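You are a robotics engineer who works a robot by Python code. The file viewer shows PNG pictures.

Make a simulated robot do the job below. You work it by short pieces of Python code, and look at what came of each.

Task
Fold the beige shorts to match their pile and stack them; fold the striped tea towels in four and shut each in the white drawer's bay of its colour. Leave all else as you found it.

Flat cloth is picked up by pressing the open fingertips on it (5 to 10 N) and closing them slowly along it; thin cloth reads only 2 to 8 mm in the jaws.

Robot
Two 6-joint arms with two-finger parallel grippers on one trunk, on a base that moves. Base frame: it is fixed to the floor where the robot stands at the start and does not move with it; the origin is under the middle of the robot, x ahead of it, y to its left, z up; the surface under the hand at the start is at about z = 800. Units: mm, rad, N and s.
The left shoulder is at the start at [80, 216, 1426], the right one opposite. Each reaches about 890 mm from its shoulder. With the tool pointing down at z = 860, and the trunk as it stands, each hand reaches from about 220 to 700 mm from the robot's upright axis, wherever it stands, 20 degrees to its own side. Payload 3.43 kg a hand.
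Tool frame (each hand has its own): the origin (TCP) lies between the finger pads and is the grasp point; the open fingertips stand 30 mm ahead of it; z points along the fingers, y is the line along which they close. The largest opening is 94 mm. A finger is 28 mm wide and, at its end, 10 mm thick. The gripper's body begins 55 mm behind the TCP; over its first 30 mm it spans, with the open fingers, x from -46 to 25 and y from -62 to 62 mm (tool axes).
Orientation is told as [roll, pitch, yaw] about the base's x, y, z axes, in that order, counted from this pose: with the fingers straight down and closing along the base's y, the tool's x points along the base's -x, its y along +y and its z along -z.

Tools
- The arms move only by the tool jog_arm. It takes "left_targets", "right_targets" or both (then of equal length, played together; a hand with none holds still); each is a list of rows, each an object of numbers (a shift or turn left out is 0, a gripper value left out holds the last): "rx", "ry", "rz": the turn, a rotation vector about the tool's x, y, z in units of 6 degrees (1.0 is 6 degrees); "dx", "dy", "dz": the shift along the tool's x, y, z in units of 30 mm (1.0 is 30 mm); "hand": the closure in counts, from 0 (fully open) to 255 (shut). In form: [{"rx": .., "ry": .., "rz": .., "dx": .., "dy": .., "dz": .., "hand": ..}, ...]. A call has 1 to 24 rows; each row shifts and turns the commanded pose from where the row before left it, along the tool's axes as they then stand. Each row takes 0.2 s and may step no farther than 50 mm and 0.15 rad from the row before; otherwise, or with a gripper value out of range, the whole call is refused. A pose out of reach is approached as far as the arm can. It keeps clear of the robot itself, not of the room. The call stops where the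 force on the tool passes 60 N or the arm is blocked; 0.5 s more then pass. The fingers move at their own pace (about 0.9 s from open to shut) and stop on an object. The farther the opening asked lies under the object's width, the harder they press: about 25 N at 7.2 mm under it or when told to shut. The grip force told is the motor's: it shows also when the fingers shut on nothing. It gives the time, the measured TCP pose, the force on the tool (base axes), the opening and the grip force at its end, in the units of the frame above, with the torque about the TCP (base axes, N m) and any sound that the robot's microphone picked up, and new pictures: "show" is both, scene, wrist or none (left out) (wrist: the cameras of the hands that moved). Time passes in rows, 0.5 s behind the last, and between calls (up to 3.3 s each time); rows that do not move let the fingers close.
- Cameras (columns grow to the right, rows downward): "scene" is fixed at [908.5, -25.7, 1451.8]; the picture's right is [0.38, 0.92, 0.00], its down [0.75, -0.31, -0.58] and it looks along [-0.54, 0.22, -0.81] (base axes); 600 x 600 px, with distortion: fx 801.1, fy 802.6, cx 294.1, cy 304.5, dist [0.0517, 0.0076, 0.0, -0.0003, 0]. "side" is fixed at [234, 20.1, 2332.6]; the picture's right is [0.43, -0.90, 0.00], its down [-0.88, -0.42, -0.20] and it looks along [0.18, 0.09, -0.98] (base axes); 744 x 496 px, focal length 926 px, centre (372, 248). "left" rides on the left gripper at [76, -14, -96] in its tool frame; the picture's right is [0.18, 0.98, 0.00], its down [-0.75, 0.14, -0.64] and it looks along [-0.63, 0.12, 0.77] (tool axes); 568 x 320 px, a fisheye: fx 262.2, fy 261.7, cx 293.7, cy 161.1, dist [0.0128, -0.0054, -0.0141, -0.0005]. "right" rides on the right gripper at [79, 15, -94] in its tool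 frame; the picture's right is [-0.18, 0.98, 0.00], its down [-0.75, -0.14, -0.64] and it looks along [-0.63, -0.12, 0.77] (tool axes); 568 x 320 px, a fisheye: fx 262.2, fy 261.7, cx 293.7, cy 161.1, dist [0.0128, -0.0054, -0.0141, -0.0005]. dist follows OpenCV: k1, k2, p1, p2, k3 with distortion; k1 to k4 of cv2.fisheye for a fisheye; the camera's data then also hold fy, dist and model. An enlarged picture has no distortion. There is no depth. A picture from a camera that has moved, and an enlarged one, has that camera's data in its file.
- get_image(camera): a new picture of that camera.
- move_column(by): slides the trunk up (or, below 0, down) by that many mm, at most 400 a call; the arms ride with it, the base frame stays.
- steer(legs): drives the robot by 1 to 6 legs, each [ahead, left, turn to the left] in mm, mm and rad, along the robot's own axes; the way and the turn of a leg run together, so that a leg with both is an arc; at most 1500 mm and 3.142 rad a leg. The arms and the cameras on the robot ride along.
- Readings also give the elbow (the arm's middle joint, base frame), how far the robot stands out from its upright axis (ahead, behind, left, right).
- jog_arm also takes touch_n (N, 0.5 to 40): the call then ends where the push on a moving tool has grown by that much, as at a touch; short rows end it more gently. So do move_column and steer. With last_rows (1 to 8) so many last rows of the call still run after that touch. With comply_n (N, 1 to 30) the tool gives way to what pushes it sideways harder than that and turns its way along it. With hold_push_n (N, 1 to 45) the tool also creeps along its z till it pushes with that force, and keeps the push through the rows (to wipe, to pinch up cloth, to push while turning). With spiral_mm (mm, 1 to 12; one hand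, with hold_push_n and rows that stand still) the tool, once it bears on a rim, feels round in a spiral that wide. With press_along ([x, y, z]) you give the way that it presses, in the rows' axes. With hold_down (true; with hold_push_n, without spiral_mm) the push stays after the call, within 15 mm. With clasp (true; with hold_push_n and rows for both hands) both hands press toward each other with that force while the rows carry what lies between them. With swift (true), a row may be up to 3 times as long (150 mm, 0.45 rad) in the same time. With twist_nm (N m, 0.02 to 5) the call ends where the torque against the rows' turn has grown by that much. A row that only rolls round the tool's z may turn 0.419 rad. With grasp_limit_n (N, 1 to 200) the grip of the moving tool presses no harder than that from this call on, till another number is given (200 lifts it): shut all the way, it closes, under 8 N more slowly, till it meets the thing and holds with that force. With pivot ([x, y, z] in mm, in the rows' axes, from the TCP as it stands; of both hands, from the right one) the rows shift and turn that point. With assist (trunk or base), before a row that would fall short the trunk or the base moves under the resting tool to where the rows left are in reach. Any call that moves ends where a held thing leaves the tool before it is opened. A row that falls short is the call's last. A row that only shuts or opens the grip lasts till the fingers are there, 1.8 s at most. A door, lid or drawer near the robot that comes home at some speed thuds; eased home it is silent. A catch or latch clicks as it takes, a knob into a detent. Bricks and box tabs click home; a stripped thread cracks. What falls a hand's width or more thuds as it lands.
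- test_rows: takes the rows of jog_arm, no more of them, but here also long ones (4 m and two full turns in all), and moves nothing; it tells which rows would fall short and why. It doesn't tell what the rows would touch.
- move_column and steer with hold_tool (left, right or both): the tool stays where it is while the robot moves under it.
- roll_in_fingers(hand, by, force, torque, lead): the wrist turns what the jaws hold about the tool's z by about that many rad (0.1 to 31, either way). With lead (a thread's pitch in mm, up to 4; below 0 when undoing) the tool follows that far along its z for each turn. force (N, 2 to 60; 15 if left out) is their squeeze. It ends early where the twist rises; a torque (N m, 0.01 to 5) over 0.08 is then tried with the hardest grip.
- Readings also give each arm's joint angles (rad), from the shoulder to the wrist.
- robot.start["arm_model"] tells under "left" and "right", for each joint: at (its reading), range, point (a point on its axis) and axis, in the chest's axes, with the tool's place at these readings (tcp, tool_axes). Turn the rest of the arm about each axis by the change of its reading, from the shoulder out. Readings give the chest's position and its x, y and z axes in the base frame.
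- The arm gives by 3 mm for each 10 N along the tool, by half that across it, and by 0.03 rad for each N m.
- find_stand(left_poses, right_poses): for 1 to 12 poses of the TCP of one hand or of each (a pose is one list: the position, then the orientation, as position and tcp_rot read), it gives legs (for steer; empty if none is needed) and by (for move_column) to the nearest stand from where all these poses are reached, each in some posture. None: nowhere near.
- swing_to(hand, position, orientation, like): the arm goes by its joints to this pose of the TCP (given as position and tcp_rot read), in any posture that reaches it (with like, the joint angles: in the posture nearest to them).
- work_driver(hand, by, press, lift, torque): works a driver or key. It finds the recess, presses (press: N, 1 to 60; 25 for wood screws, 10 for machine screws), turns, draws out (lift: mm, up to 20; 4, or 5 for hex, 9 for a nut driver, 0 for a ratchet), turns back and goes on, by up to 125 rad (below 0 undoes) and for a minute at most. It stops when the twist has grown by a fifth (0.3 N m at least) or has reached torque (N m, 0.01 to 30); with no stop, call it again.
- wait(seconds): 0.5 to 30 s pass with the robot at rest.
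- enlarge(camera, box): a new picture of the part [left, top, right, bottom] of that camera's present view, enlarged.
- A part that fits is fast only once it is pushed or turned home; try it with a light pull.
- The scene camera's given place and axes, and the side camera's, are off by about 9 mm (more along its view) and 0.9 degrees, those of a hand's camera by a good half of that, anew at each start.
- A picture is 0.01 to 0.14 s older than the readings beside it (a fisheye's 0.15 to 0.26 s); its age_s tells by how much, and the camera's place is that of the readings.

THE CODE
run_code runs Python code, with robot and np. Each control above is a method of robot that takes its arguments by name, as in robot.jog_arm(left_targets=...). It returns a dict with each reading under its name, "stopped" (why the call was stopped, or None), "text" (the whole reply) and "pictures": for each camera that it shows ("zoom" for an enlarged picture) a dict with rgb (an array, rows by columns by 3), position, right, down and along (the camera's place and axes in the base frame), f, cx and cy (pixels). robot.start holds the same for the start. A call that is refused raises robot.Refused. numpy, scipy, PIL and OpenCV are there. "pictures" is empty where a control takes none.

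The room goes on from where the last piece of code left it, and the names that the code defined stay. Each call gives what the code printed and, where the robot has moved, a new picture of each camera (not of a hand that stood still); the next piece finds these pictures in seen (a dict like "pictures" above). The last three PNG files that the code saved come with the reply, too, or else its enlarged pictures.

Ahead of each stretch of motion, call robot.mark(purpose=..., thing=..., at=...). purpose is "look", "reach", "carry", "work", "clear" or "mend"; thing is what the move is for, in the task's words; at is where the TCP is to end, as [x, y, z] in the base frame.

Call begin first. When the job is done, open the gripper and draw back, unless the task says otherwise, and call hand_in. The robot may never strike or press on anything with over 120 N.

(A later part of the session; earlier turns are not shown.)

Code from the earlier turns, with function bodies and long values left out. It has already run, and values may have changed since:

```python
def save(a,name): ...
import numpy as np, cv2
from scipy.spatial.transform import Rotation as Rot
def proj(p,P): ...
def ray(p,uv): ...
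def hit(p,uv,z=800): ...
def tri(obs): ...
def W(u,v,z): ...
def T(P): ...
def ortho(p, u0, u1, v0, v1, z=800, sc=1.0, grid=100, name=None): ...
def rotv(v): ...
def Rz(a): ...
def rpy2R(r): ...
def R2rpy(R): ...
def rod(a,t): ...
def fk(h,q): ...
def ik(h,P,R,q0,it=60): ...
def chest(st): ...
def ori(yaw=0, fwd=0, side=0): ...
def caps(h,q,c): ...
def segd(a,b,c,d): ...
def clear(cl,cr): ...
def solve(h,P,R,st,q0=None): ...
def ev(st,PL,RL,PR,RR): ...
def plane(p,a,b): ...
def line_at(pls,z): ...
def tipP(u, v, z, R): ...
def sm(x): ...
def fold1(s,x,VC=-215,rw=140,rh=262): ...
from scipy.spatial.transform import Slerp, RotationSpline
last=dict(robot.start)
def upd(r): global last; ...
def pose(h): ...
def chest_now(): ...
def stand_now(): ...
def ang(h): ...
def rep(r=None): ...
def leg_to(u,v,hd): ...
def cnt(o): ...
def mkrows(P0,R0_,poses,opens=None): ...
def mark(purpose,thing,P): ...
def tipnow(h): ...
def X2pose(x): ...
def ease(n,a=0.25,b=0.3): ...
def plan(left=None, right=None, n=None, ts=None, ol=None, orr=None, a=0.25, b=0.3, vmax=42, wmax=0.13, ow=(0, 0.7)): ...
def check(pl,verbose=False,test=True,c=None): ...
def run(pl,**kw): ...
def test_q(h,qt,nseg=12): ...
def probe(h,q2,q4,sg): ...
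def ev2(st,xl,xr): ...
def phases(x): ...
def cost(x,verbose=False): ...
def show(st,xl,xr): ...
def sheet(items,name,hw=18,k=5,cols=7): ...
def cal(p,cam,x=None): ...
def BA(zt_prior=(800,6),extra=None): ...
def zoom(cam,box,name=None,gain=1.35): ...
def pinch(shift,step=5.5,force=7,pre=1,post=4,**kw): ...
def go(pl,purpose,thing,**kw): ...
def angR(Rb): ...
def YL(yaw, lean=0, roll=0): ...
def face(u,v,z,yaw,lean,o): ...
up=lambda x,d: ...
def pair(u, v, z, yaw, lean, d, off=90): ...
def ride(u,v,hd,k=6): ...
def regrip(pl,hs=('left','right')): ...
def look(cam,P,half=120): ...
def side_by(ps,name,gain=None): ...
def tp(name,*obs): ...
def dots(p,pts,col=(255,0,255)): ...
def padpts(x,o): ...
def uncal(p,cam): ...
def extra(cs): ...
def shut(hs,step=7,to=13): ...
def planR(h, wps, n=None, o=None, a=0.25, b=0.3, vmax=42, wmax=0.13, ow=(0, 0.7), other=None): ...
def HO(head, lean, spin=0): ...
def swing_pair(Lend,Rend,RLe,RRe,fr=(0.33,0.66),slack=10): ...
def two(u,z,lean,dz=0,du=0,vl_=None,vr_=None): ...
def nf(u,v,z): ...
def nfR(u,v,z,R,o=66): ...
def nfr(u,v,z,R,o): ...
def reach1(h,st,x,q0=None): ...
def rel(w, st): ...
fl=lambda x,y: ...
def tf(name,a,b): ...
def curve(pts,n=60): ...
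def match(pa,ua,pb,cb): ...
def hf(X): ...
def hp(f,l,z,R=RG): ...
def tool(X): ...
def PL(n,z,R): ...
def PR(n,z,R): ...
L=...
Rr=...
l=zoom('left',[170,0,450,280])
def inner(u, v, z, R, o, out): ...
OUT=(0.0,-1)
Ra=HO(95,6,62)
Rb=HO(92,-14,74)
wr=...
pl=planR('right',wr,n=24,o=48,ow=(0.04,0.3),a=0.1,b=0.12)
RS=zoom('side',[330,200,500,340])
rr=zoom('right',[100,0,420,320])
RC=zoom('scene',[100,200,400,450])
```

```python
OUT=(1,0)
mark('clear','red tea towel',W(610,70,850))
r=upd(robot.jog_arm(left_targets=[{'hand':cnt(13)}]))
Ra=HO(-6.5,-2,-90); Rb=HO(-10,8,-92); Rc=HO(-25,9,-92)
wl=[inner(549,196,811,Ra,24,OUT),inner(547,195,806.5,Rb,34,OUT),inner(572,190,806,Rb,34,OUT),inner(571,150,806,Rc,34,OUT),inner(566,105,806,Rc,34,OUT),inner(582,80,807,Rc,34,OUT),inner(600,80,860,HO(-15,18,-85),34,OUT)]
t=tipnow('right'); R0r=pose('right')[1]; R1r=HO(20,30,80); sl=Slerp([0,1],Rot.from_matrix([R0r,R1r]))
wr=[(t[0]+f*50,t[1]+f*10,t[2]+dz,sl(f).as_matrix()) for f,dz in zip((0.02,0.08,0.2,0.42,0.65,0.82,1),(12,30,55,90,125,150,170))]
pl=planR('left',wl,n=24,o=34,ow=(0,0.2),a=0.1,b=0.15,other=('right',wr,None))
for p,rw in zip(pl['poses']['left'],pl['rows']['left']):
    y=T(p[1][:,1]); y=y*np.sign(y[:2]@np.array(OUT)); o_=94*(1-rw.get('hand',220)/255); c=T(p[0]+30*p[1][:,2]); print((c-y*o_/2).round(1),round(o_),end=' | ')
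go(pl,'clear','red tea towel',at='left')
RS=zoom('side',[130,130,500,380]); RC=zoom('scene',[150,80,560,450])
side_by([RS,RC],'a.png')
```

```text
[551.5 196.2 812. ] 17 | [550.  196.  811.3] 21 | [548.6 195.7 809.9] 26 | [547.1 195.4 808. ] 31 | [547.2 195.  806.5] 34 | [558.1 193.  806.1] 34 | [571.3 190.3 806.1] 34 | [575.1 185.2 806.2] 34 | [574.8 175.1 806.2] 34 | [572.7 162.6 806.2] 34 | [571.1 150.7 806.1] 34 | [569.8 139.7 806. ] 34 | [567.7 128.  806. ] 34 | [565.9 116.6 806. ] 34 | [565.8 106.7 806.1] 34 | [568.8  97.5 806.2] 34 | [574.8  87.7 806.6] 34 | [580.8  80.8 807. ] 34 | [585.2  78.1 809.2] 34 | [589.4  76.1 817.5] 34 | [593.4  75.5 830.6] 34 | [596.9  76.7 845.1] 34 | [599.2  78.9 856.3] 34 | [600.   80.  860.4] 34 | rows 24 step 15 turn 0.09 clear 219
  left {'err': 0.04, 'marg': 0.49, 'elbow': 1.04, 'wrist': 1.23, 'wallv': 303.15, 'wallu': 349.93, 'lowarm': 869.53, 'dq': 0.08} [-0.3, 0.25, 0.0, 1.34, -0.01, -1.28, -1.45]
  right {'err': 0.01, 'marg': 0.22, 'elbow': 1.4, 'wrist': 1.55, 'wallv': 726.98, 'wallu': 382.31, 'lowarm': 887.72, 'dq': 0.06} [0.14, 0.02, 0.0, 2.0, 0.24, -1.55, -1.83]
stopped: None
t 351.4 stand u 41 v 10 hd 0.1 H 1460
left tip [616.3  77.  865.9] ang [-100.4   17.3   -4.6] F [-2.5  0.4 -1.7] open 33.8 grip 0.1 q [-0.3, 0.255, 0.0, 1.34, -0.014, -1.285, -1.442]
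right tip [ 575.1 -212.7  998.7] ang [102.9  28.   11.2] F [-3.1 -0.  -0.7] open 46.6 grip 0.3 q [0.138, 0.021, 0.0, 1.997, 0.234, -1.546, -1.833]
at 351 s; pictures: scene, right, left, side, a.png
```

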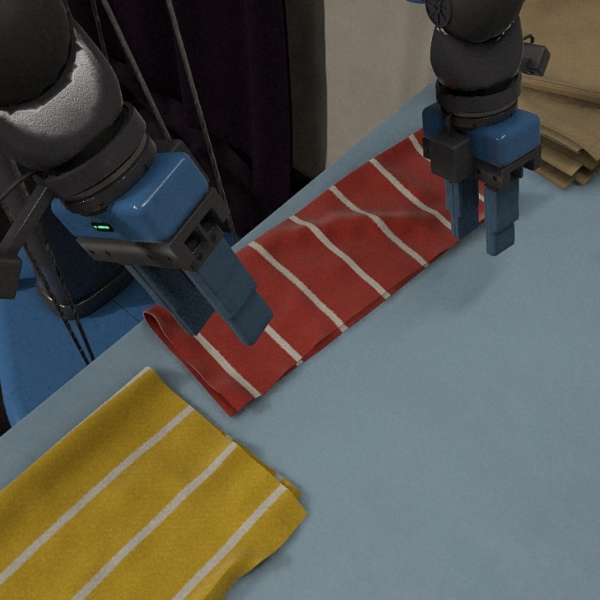

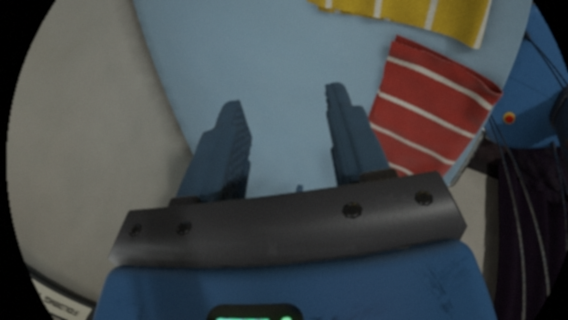

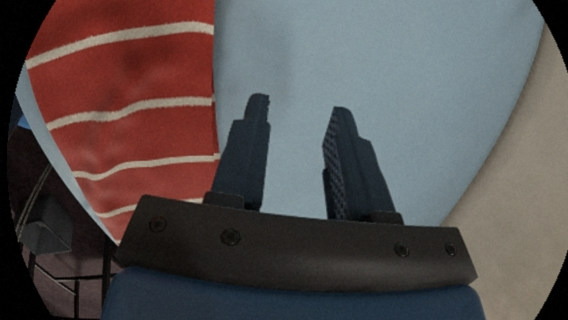

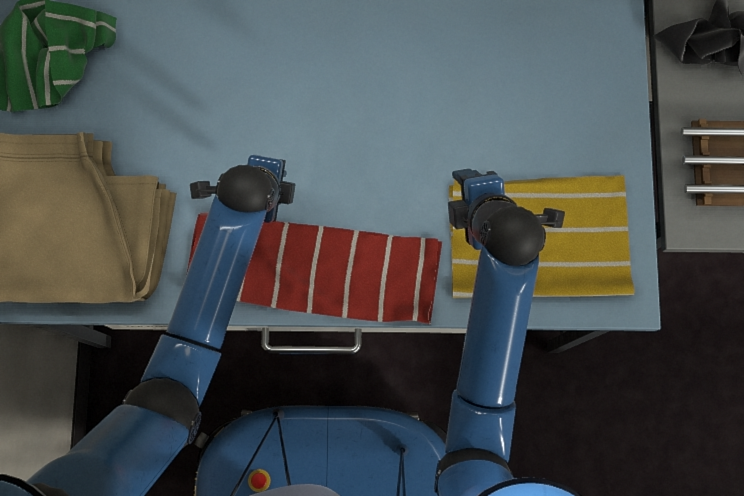

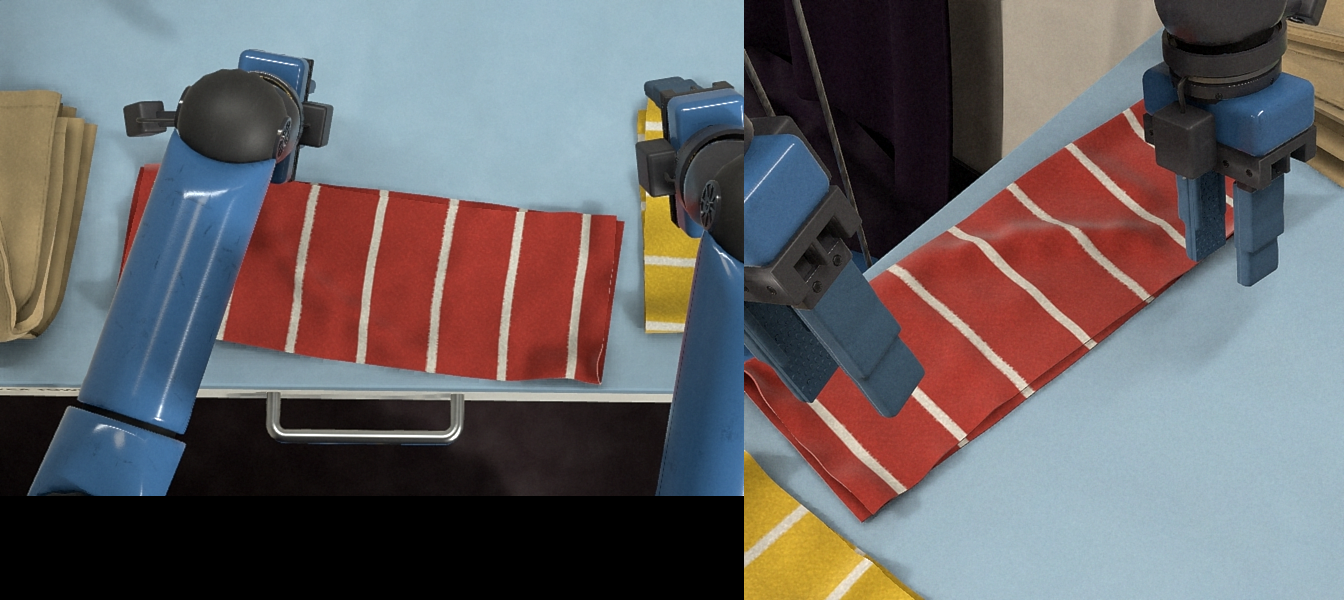

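```python
GS=zoom('side',[20,0,130,75]); side_by([GS],'a.png'); ortho(GS,840,970,350,520,z=805,sc=5,grid=20,name='b.png')
qs=np.array([0,0.9,0,0.8,0,-1.4,-1.2])
for st in [(118,200,25,1250),(118,200,30,1250),(118,200,35,1250),(118,160,35,1250),(118,200,35,1220),(118,200,40,1250)]:
    out=[]
    for yaw,ln in ((90,10),(90,20),(75,10),(75,20),(75,30)):
        q,e,m,lo=reach1('right',st,(910,392,803,HO(yaw,ln,0)),qs); out.append('%d/%d: e%.0f el%.2f m%.2f'%(yaw,ln,e,q[3],m))
    print(st,' | '.join(out))
```

```text
(118, 200, 25, 1250) 90/10: e53 el0.25 m0.22 | 90/20: e285 el0.25 m0.22 | 75/10: e224 el0.65 m0.62 | 75/20: e203 el0.25 m0.22 | 75/30: e117 el0.25 m0.22
(118, 200, 30, 1250) 90/10: e36 el0.25 m0.22 | 90/20: e183 el0.25 m0.22 | 75/10: e23 el0.25 m0.22 | 75/20: e97 el0.25 m0.22 | 75/30: e0 el0.59 m0.55
(118, 200, 35, 1250) 90/10: e71 el0.60 m0.54 | 90/20: e49 el0.25 m0.22 | 75/10: e10 el0.38 m0.35 | 75/20: e0 el0.61 m0.57 | 75/30: e0 el0.79 m0.69
(118, 160, 35, 1250) 90/10: e41 el0.25 m0.22 | 90/20: e180 el0.25 m0.22 | 75/10: e25 el0.27 m0.23 | 75/20: e5 el0.25 m0.22 | 75/30: e0 el0.62 m0.58
(118, 200, 35, 1220) 90/10: e162 el0.25 m0.22 | 90/20: e0 el0.46 m0.43 | 75/10: e0 el0.35 m0.32 | 75/20: e0 el0.73 m0.56 | 75/30: e0 el0.89 m0.60
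(118, 200, 40, 1250) 90/10: e0 el0.26 m0.22 | 90/20: e0 el0.58 m0.54 | 75/10: e0 el0.54 m0.50 | 75/20: e0 el0.80 m0.57 | 75/30: e0 el0.92 m0.63
at 351 s; pictures: a.png, b.png
```

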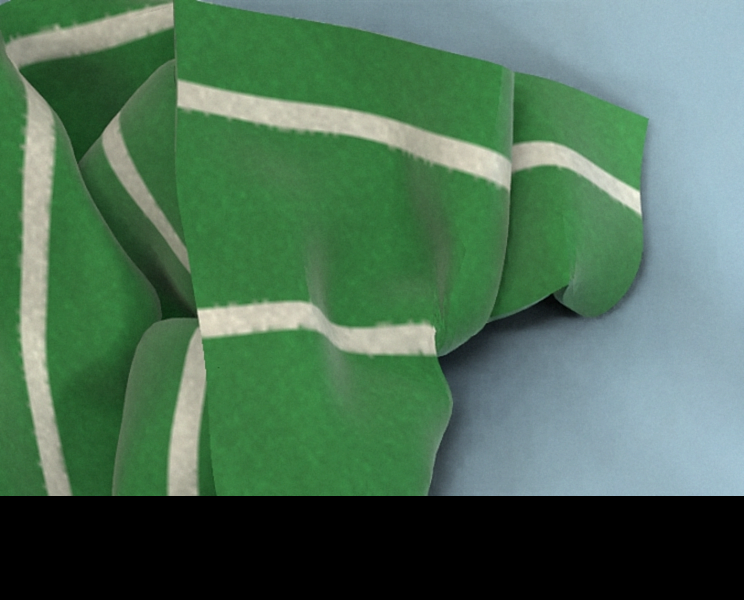

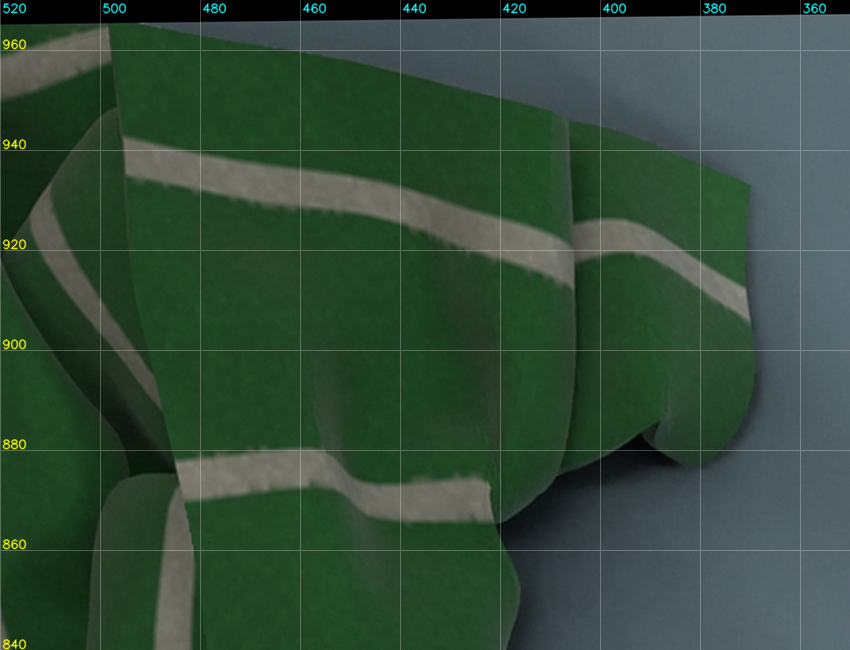

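```python
ST=(116,200,35,1225)
RP=HO(73,20,0)
wR=rel((885,350,885,RP),ST); wL=rel((630,390,950,HO(-5,42,-60)),ST); print(np.round(wR[:3]),np.round(wL[:3]))
pl=planR('right',[wR],o=42,other=('left',[wL],44))
check(pl)
c1=chest((ST[0],ST[1],np.radians(ST[2]),ST[3]))
ql=solve('left',W(630,390,950)-30*HO(-5,42,-60)[:,2],HO(-5,42,-60),c1,np.array(last['left_joint angles']))
for a,b,r_ in ql[3]: print(T(a).round(0),T(b).round(0),r_)
```

```text
[ 757. -307. 1120.] [ 571. -128. 1185.]
rows 12 step 39 turn 0.12 clear 117
  right {'err': 0.0, 'marg': 0.2, 'elbow': 1.19, 'wrist': 1.56, 'wallv': 758.63, 'wallu': 209.12, 'lowarm': 1039.65, 'dq': 0.11} [0.26, 0.82, 0.0, 1.19, 0.28, -1.79, -0.83]
  left {'err': 0.01, 'marg': 0.31, 'elbow': 1.37, 'wrist': 1.3, 'wallv': 327.35, 'wallu': 351.34, 'lowarm': 926.2, 'dq': 0.1} [-0.66, 0.42, 0.0, 2.01, 0.03, -1.7, -1.08]
  test: every row is in reach
[  58.  422. 1225.] [238. 414. 909.] 52
[238. 414. 909.] [332. 410. 961.] 48
[332. 410. 961.] [ 473.  404. 1125.] 40
[ 473.  404. 1125.] [ 543.  398. 1047.] 44
[ 536.  374. 1013.] [ 584.  405. 1053.] 40
[ 512.  461. 1011.] [ 512.  461. 1011.] 28
[ 577.  395. 1009.] [620. 391. 961.] 28
at 351 s; pictures: scene, side
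```

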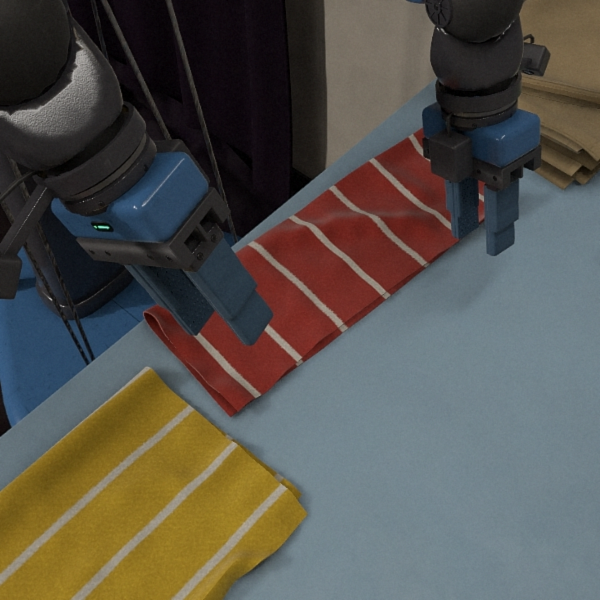

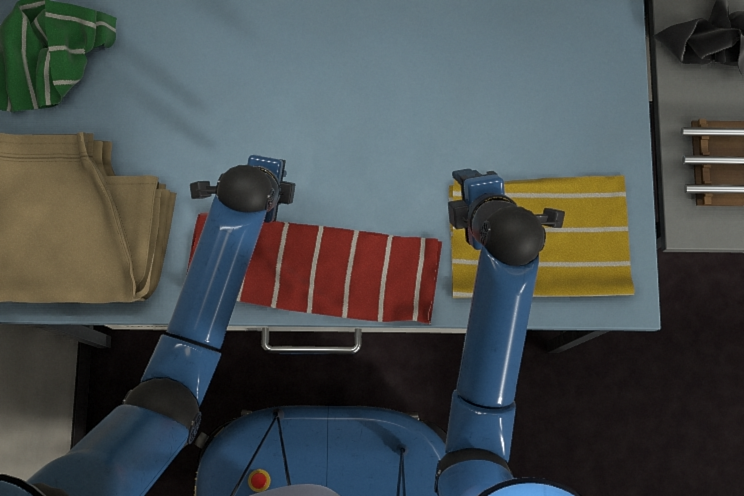

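```python
go(pl,'reach','green tea towel',at='right')
RED=zoom('side',[160,190,470,350])
lg=ride(*ST[:3],k=8); print(lg)
```

```text
rows 12 step 39 turn 0.12 clear 117
  right {'err': 0.0, 'marg': 0.2, 'elbow': 1.19, 'wrist': 1.56, 'wallv': 758.63, 'wallu': 209.12, 'lowarm': 1039.65, 'dq': 0.11} [0.26, 0.82, 0.0, 1.19, 0.28, -1.79, -0.83]
  left {'err': 0.01, 'marg': 0.31, 'elbow': 1.37, 'wrist': 1.3, 'wallv': 327.35, 'wallu': 351.34, 'lowarm': 926.2, 'dq': 0.1} [-0.66, 0.42, 0.0, 2.01, 0.03, -1.7, -1.08]
stopped: None
t 354.2 stand u 41 v 10 hd 0.1 H 1460
left tip [ 569.1 -127.9 1184.5] ang [-108.9   30.9  -30. ] F [-0.1  1.5  0.8] open 42.7 grip 0.1 q [-0.658, 0.412, 0.0, 2.019, 0.026, -1.698, -1.082]
right tip [ 757.4 -307.7 1119.4] ang [39.5 15.5 12.6] F [-2.2 -1.1 -0.8] open 43.7 grip 0.1 q [0.26, 0.819, 0.0, 1.192, 0.281, -1.785, -0.826]
[56. 31.  4.] [ 594.  -67. 1185.] 301 392 [ 795. -232. 1120.] 731 168
[70. 53.  9.] [ 613.   -4. 1185.] 275 372 [ 827. -153. 1120.] 701 133
[82. 75. 13.] [ 628.   61. 1185.] 249 358 [ 852.  -72. 1120.] 637 104
[93. 99. 18.] [ 638.  126. 1185.] 224 348 [ 872.   11. 1120.] 558 81
[102. 124.  22.] [ 643.  192. 1185.] 200 343 [ 885.   95. 1120.] 478 64
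[108. 149.  26.] [ 643.  258. 1185.] 176 344 [ 892.  180. 1120.] 396 55
[113. 174.  31.] [ 638.  324. 1185.] 153 349 [ 892.  265. 1120.] 315 51
[116. 200.  35.] [ 628.  389. 1185.] 116 359 [ 886.  350. 1120.] 232 55
[131.1123302053218, 161.02659787146567, 0.6090217350904811]
at 354 s; pictures: scene, right, left, side, 616_zoom.png
```

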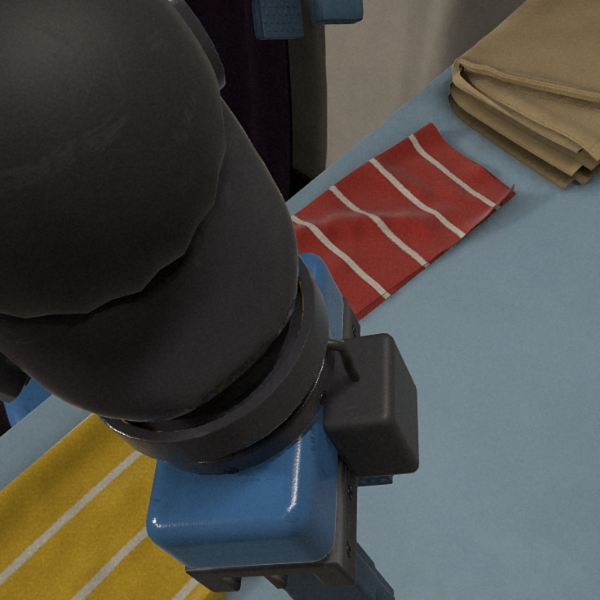

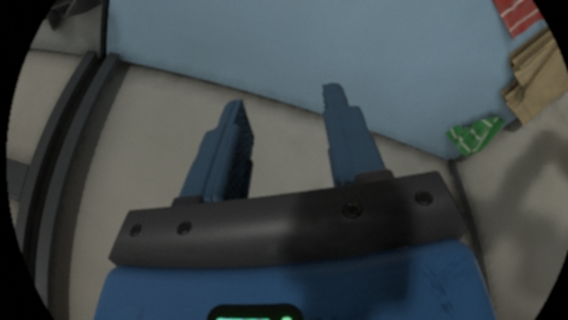

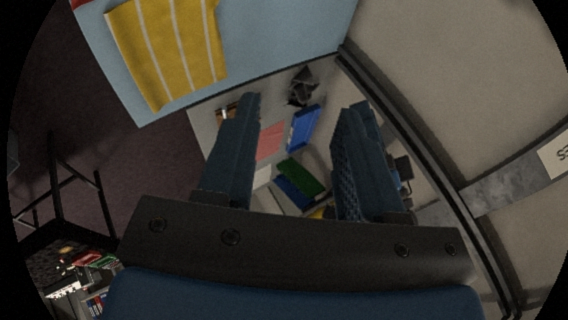

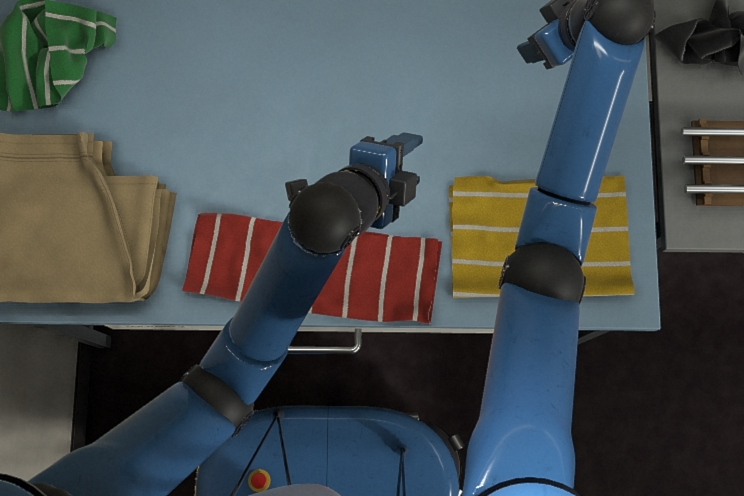

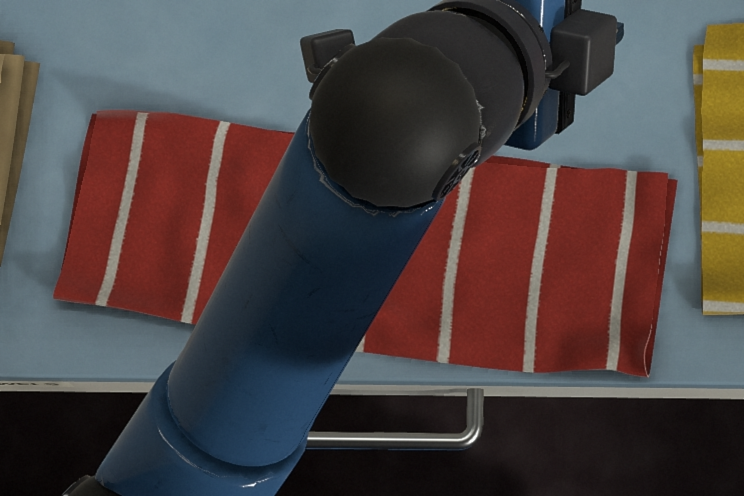

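```python
mark('reach','green tea towel',W(885,350,885)-30*RP[:,2])
r=upd(robot.steer(legs=[lg])); rep(r)
GA1=look('right',W(900,420,820),130); side_by([GA1],'a.png')
```

```text
stopped: None
t 356.8 stand u 116 v 201 hd 34.8 H 1460
left tip [ 629.6  388.4 1184. ] ang [-67.4  41.8  -4.7] F [-0.3  0.8 -1.1] open 42.7 grip 0.0 q [-0.658, 0.412, 0.0, 2.018, 0.026, -1.696, -1.082]
right tip [ 886.2  348.3 1119.4] ang [73.5  5.8 19. ] F [ 0.2 -2.   0.1] open 43.7 grip 0.1 q [0.258, 0.817, 0.0, 1.192, 0.281, -1.785, -0.826]
at 357 s; pictures: scene, right, left, side, a.png
```

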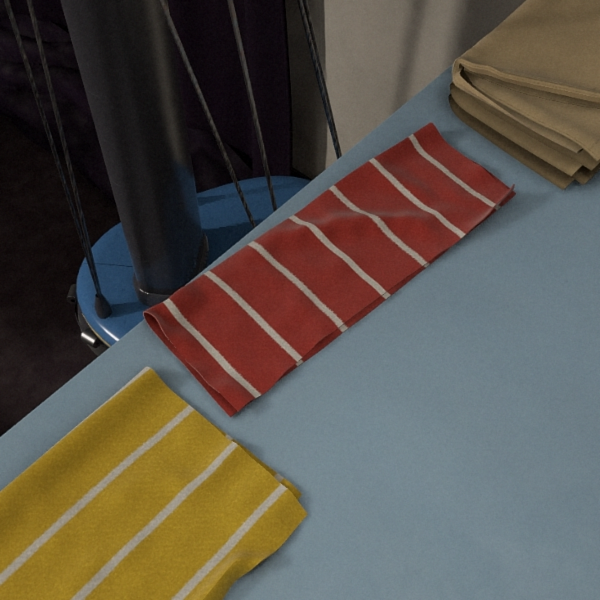

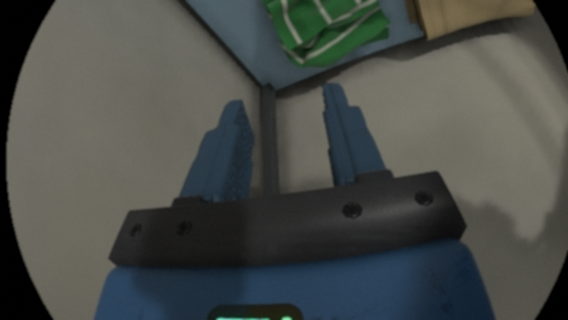

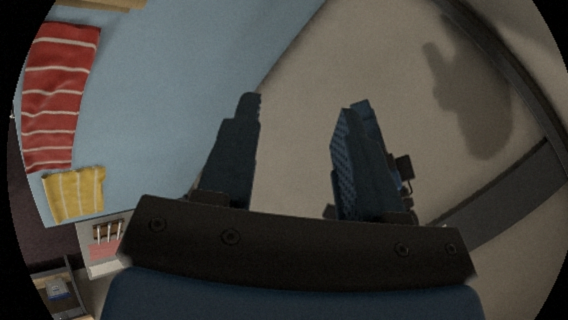

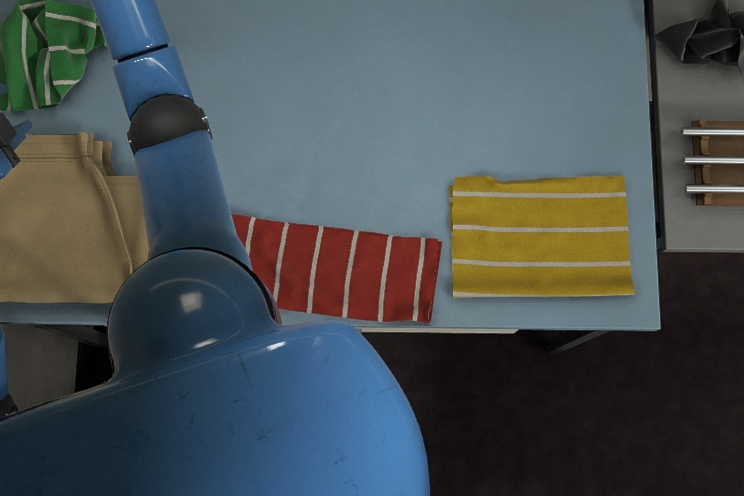

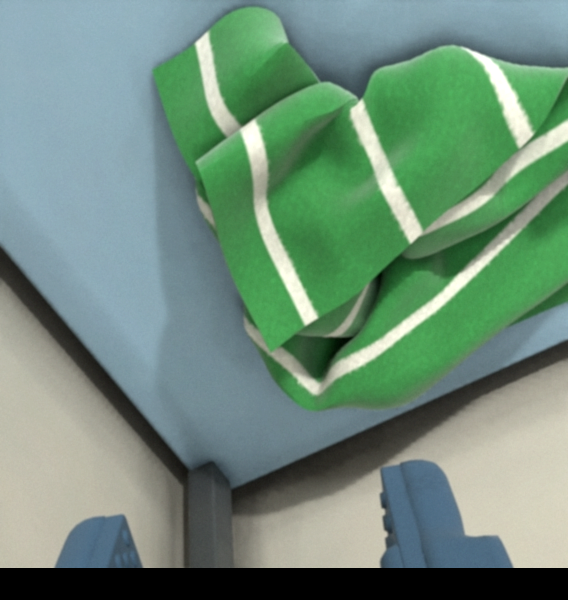

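```python
r=upd(robot.move_column(by=-235)); rep(r)
GA2=look('right',W(905,400,820),75); GL2=look('left',W(905,400,820),110)
side_by([GA2,GL2],'a.png')
```

```text
stopped: None
t 360.2 stand u 117 v 199 hd 34.8 H 1225
left tip [629.8 385.6 949.8] ang [-67.6  41.8  -4.7] F [ 0.7  0.5 -0.9] open 42.7 grip 0.1 q [-0.66, 0.412, 0.0, 2.018, 0.024, -1.696, -1.082]
right tip [886.4 346.1 885.1] ang [73.4  5.9 19. ] F [-3.4 -1.5 -0.2] open 43.7 grip 0.1 q [0.258, 0.819, 0.0, 1.192, 0.281, -1.785, -0.826]
at 360 s; pictures: scene, right, left, side, a.png
```

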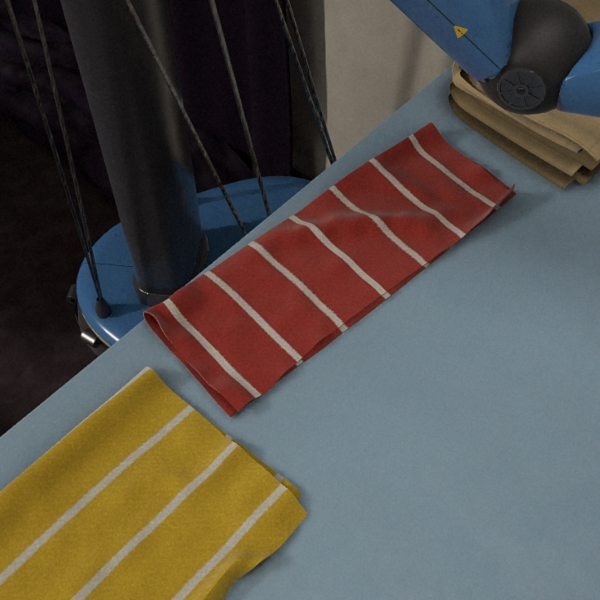

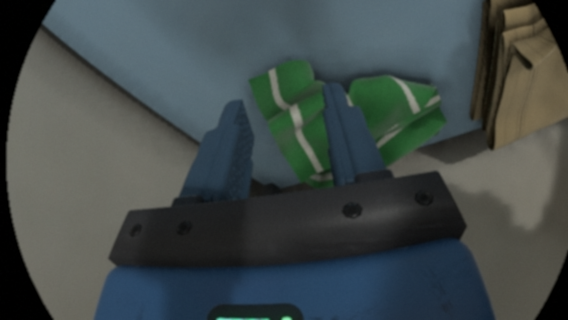

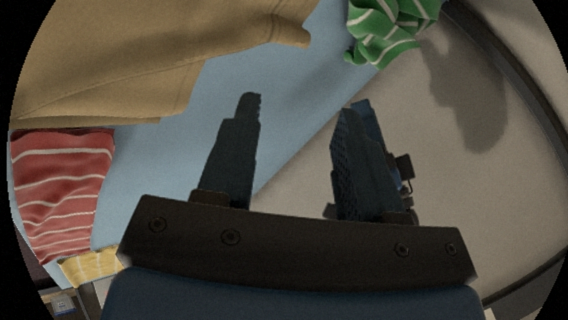

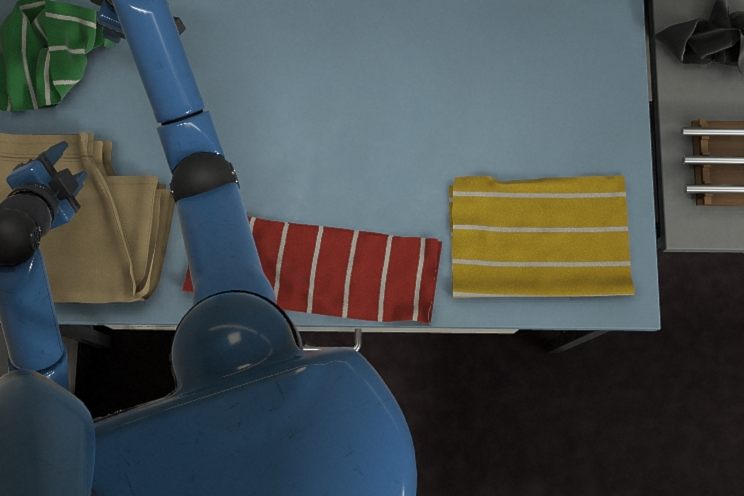

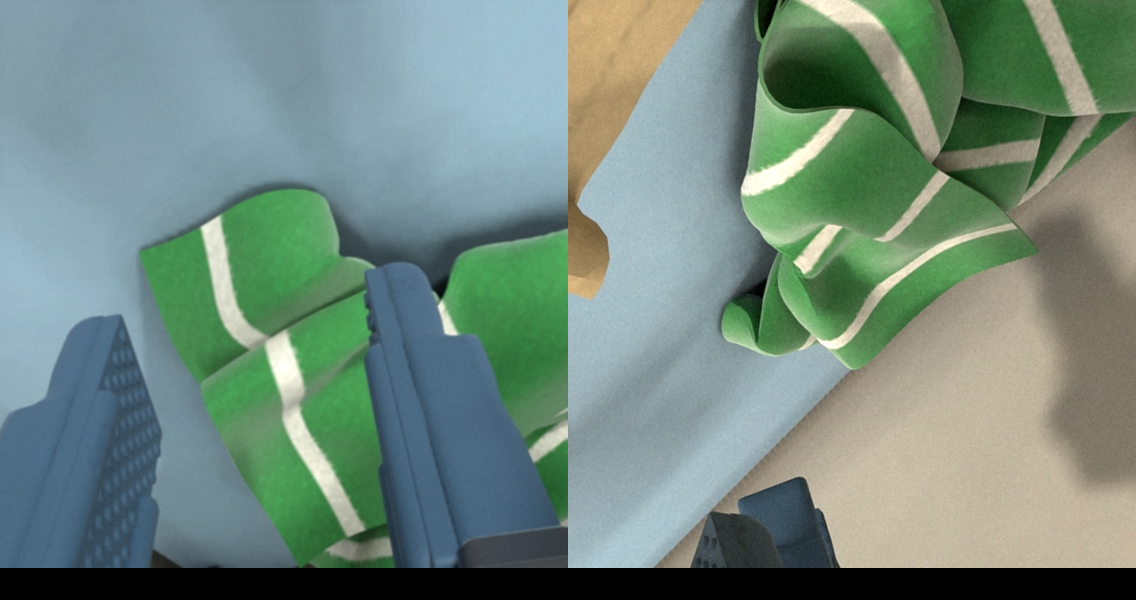

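```python
tp('G2',(GA2,(139,251)),(GA1,(153,69)),(GS,(648,120)))
tp('G2 stripe',(GA2,(209,222)),(GA1,(203,38)),(GS,(640,203)))
tp('G1',(GA2,(300,567)),(GA1,(271,351)),(GL2,(1037-568,253)))
tp('G1 stripe',(GA2,(355,533)),(GA1,(311,320)),(GL2,(1016-568,228)),(GS,(178,95)))
tp('F2 edge',(GA2,(202,386)),(GA1,(196,163)),(GL2,(852-568,368)),(GS,(513,70)))
tp('F2 stripe',(GA2,(275,338)),(GA1,(248,124)),(GL2,(830-568,346)),(GS,(510,174)))
tp('hump',(GA2,(338,255)),(GA1,(288,44)),(GS,(568,283)))
tp('stripe peak',(GA2,(232,315)),(GA1,(214,107)),(GS,(555,153)))
GL3=zoom('left',[325,20,395,90]); GA3=zoom('right',[240,50,340,140]); side_by([GA3,GL3],'a.png')
```

```text
G2 [939.  374.1 796.3] [1.1, 1.4, 2.5]
G2 stripe [914.2 374.5 798.1] [1.2, 1.4, 2.5]
G1 [941.4 477.1 861.3] [0.6, 1.5, 2.0]
G1 stripe [917.4 476.4 854.8] [1.0, 2.1, 0.9, 2.6]
F2 edge [931.7 396.4 839.5] [1.6, 2.2, 1.4, 1.9]
F2 stripe [906.8 397.5 833. ] [2.5, 1.6, 3.3, 2.8]
hump [881.1 385.2 820.8] [0.9, 1.7, 2.5]
stripe peak [918.1 390.8 819.6] [0.9, 1.8, 2.2]
at 360 s; pictures: a.png
```

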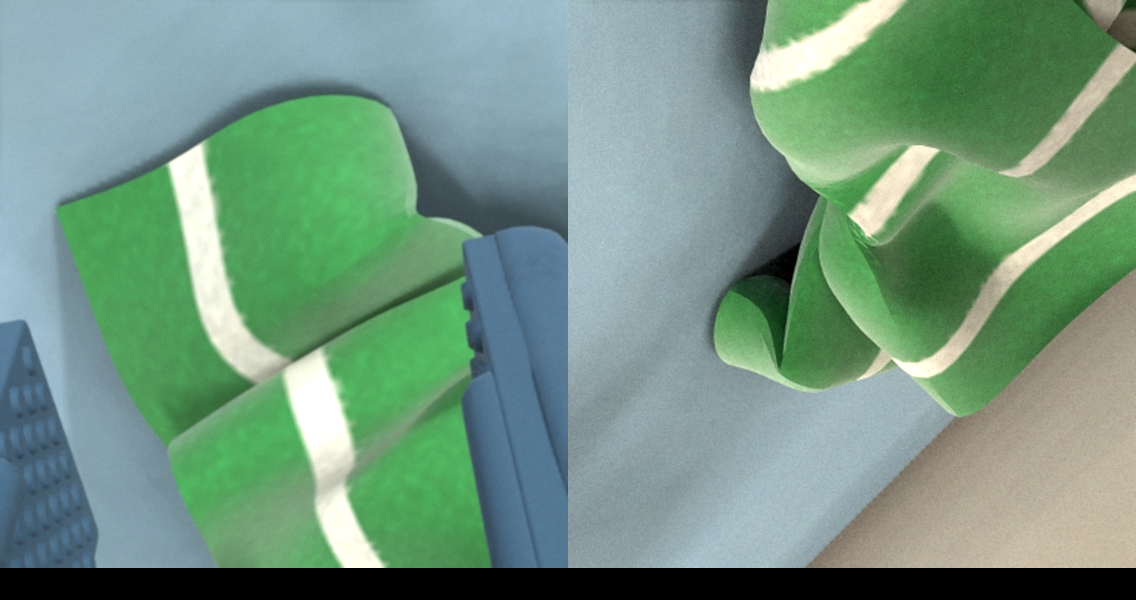

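```python
RP=HO(83,19,0); zt=T(RP[:,2])
c=np.array([917.,387,812.])
pl=planR('right',[(*(c-zt*35),RP),(*c,RP)],o=35,n=9)
go(pl,'reach','green tea towel')
GA2=look('right',W(915,385,805),50); GL2=look('left',W(915,385,815),60)
side_by([GA2,GL2],'a.png')
```

```text
rows 9 step 14 turn 0.05 clear 112
  right {'err': 0.01, 'marg': 0.24, 'elbow': 0.49, 'wrist': 1.39, 'wallv': 194.85, 'wallu': 15.74, 'lowarm': 876.72, 'dq': 0.11} [0.22, 1.05, 0.0, 0.49, 0.29, -1.39, -1.09]
stopped: None
t 363.5 stand u 117 v 199 hd 34.8 H 1225
left tip [630.  386.5 948.9] ang [-67.6  41.8  -4.7] F [ 0.3  0.5 -1. ] open 42.7 grip 0.0 q [-0.658, 0.41, 0.0, 2.018, 0.026, -1.696, -1.082]
right tip [916.2 388.3 810.9] ang [83.2  1.9 18.8] F [ 0.2 -1.9  1.9] open 35.5 grip 0.1 q [0.222, 1.059, 0.0, 0.48, 0.295, -1.388, -1.093]
at 364 s; pictures: scene, right, side, a.png
```

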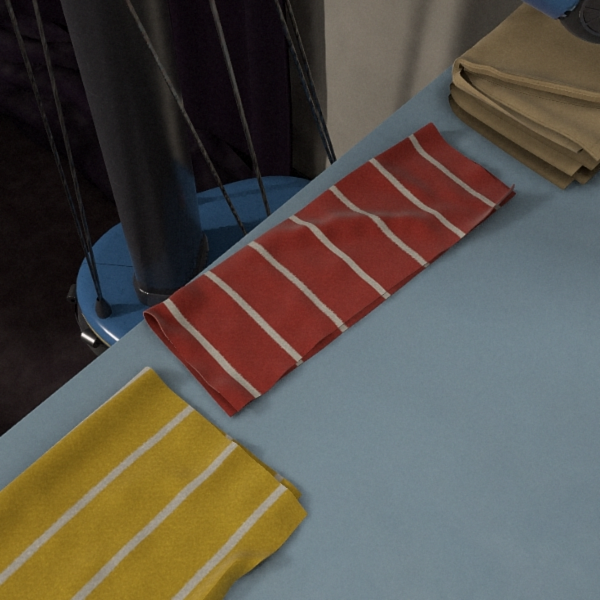

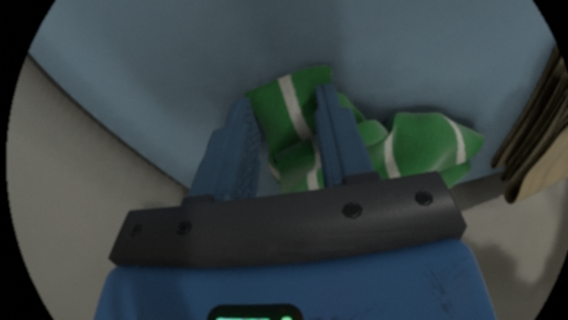

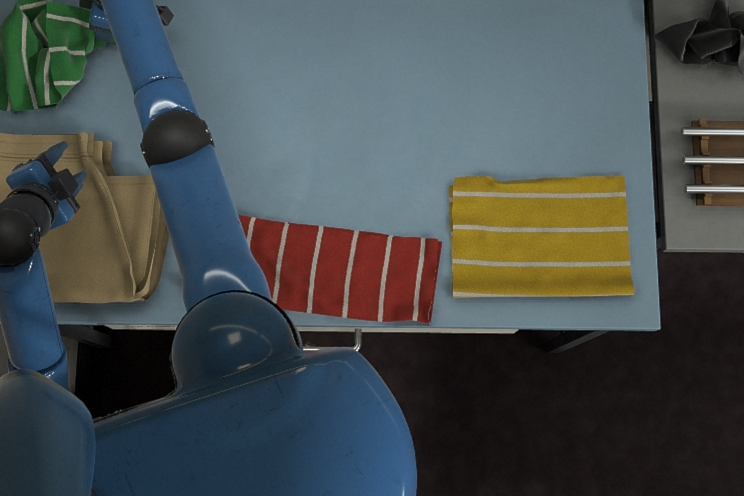

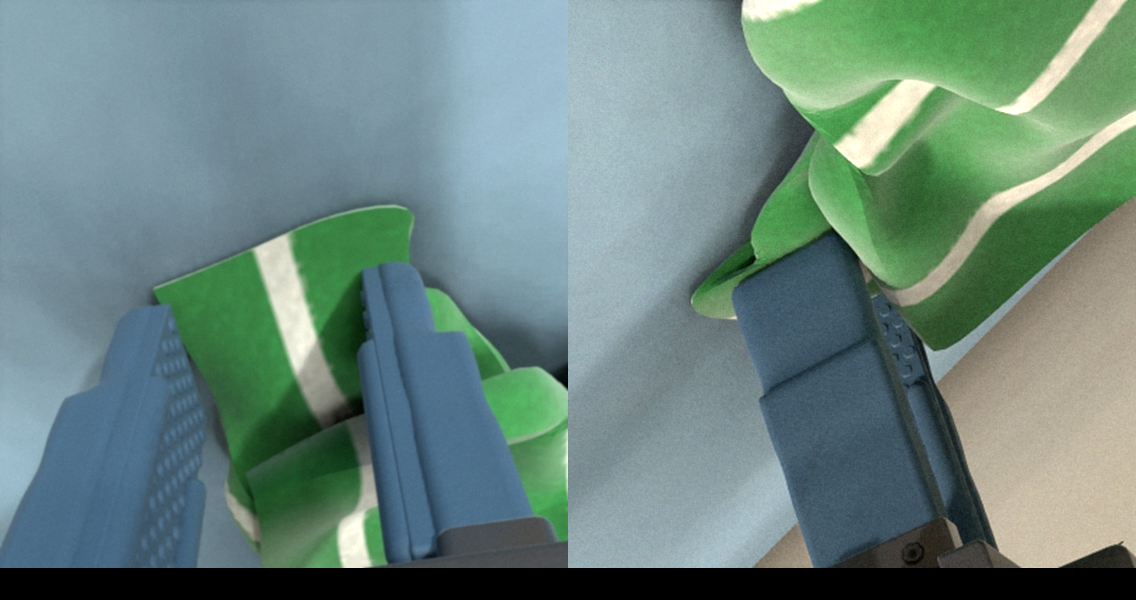

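```python
for nm,uv,z in [('corner',(153,290),801.5),('hem',(200,375),802),('hem',(228,440),803),('stripe',(270,243),801.5),('end',(405,208),803),('end2',(412,262),804)]: print(nm,T(hit(GA2,uv,z)).round(1))
P,R=pose('right'); o=last['right_opening']
for a in (14,-14):
    for b in (-1,1):
        Q=P+R@np.array([a,b*o/2,30]); print(a,b,T(Q).round(1),proj(GA2,Q).round(0))
```

```text
corner [938.2 372.1 801.5]
hem [939.7 398.1 802. ]
hem [942.7 422.5 803. ]
stripe [913.3 369.3 801.5]
end [888.3 369.1 803. ]
end2 [889.2 380.7 804. ]
14 -1 [932.1 373.  806.3] [184. 303.]
14 1 [896.9 377.4 806.5] [370. 270.]
-14 -1 [935.4 399.3 815.3] [221. 422.]
-14 1 [900.2 403.6 815.6] [386. 396.]
at 364 s; pictures: none, as the robot has not moved
```

```python
def pinch2(shift,pre_shift=None,step=5.5,force=7,pre=2,**kw):
    rows={}; n=max(int(np.ceil((last[h+'_opening']-13)/step)) for h in shift)
    for h,d in shift.items():
        P,R=pose(h); o=last[h+'_opening']; D=W(d[0],d[1],0); D0=W(*pre_shift[h],0) if pre_shift else np.zeros(3)
        oo=list(np.linspace(o,13,n+1)[1:])
        ops=[None]*pre+oo+[None]; fr=[0]*pre+[(o-x)/(o-13)*0.8 for x in oo]+[1]
        rows[h+'_targets']=mkrows(P,R,[(P+D0+D*f,R) for f in fr],ops)
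    upd(robot.jog_arm(**rows,hold_push_n=force,**kw))
    return upd(robot.jog_arm(**{h+'_targets':[{'hand':255}] for h in shift}))
mark('reach','green tea towel',W(902,393,806)-30*RP[:,2])
r=pinch2({'right':(-12,1.5)},pre_shift={'right':(-1.5,2.5)}); rep(r)
GA2=look('right',W(905,385,805),40); GL2=look('left',W(905,385,815),60)
side_by([GA2,GL2],'a.png')
```

```text
stopped: None
t 366.4 stand u 116 v 199 hd 34.8 H 1225
left tip [629.2 386.5 949.3] ang [-67.5  41.9  -4.6] F [ 0.5  0.6 -1.1] open 42.7 grip 0.2 q [-0.658, 0.41, 0.0, 2.018, 0.026, -1.696, -1.082]
right tip [903.4 395.8 806.4] ang [83.4  2.4 19.2] F [-3.8 -1.1  6.2] open 7.4 grip 14.4 q [0.204, 0.981, 0.0, 0.625, 0.291, -1.436, -1.059]
at 366 s; pictures: scene, right, side, a.png
```

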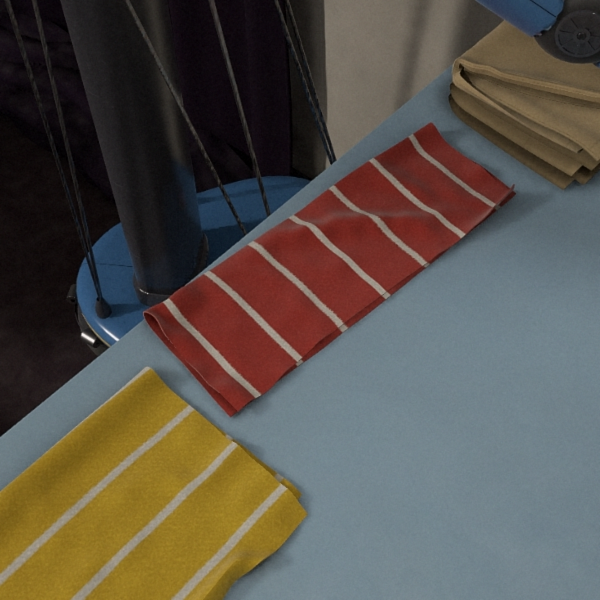

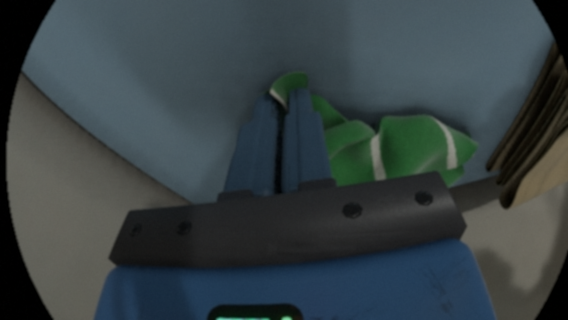

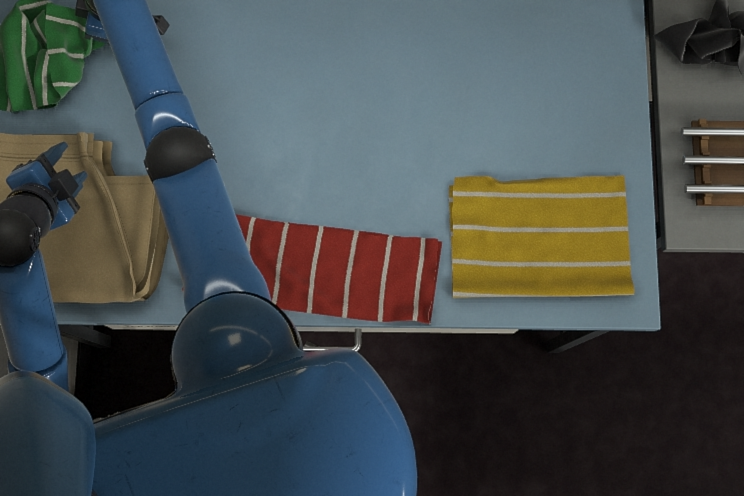

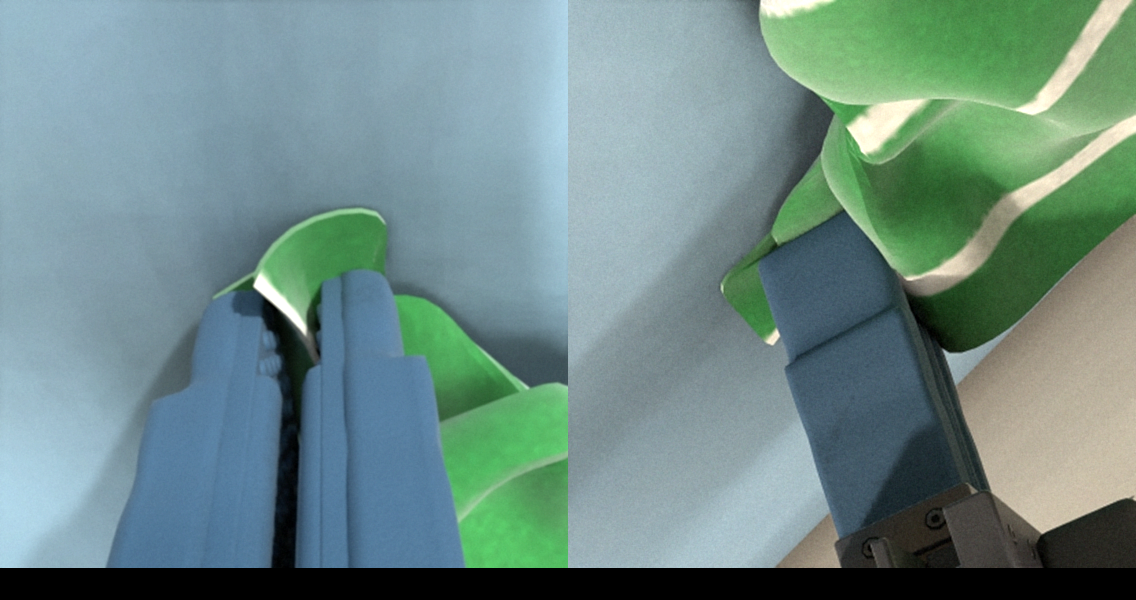

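```python
r=upd(robot.wait(seconds=0.5)); print(last['right_opening'],last['right_grip_force'],last['time_s'])
GA2=zoom('right',[245,60,325,200]); GL2=look('left',W(910,405,825),35)
side_by([GA2,GL2],'a.png')
```

```text
7.4 15.4 366.9
at 367 s; pictures: scene, side, a.png
```

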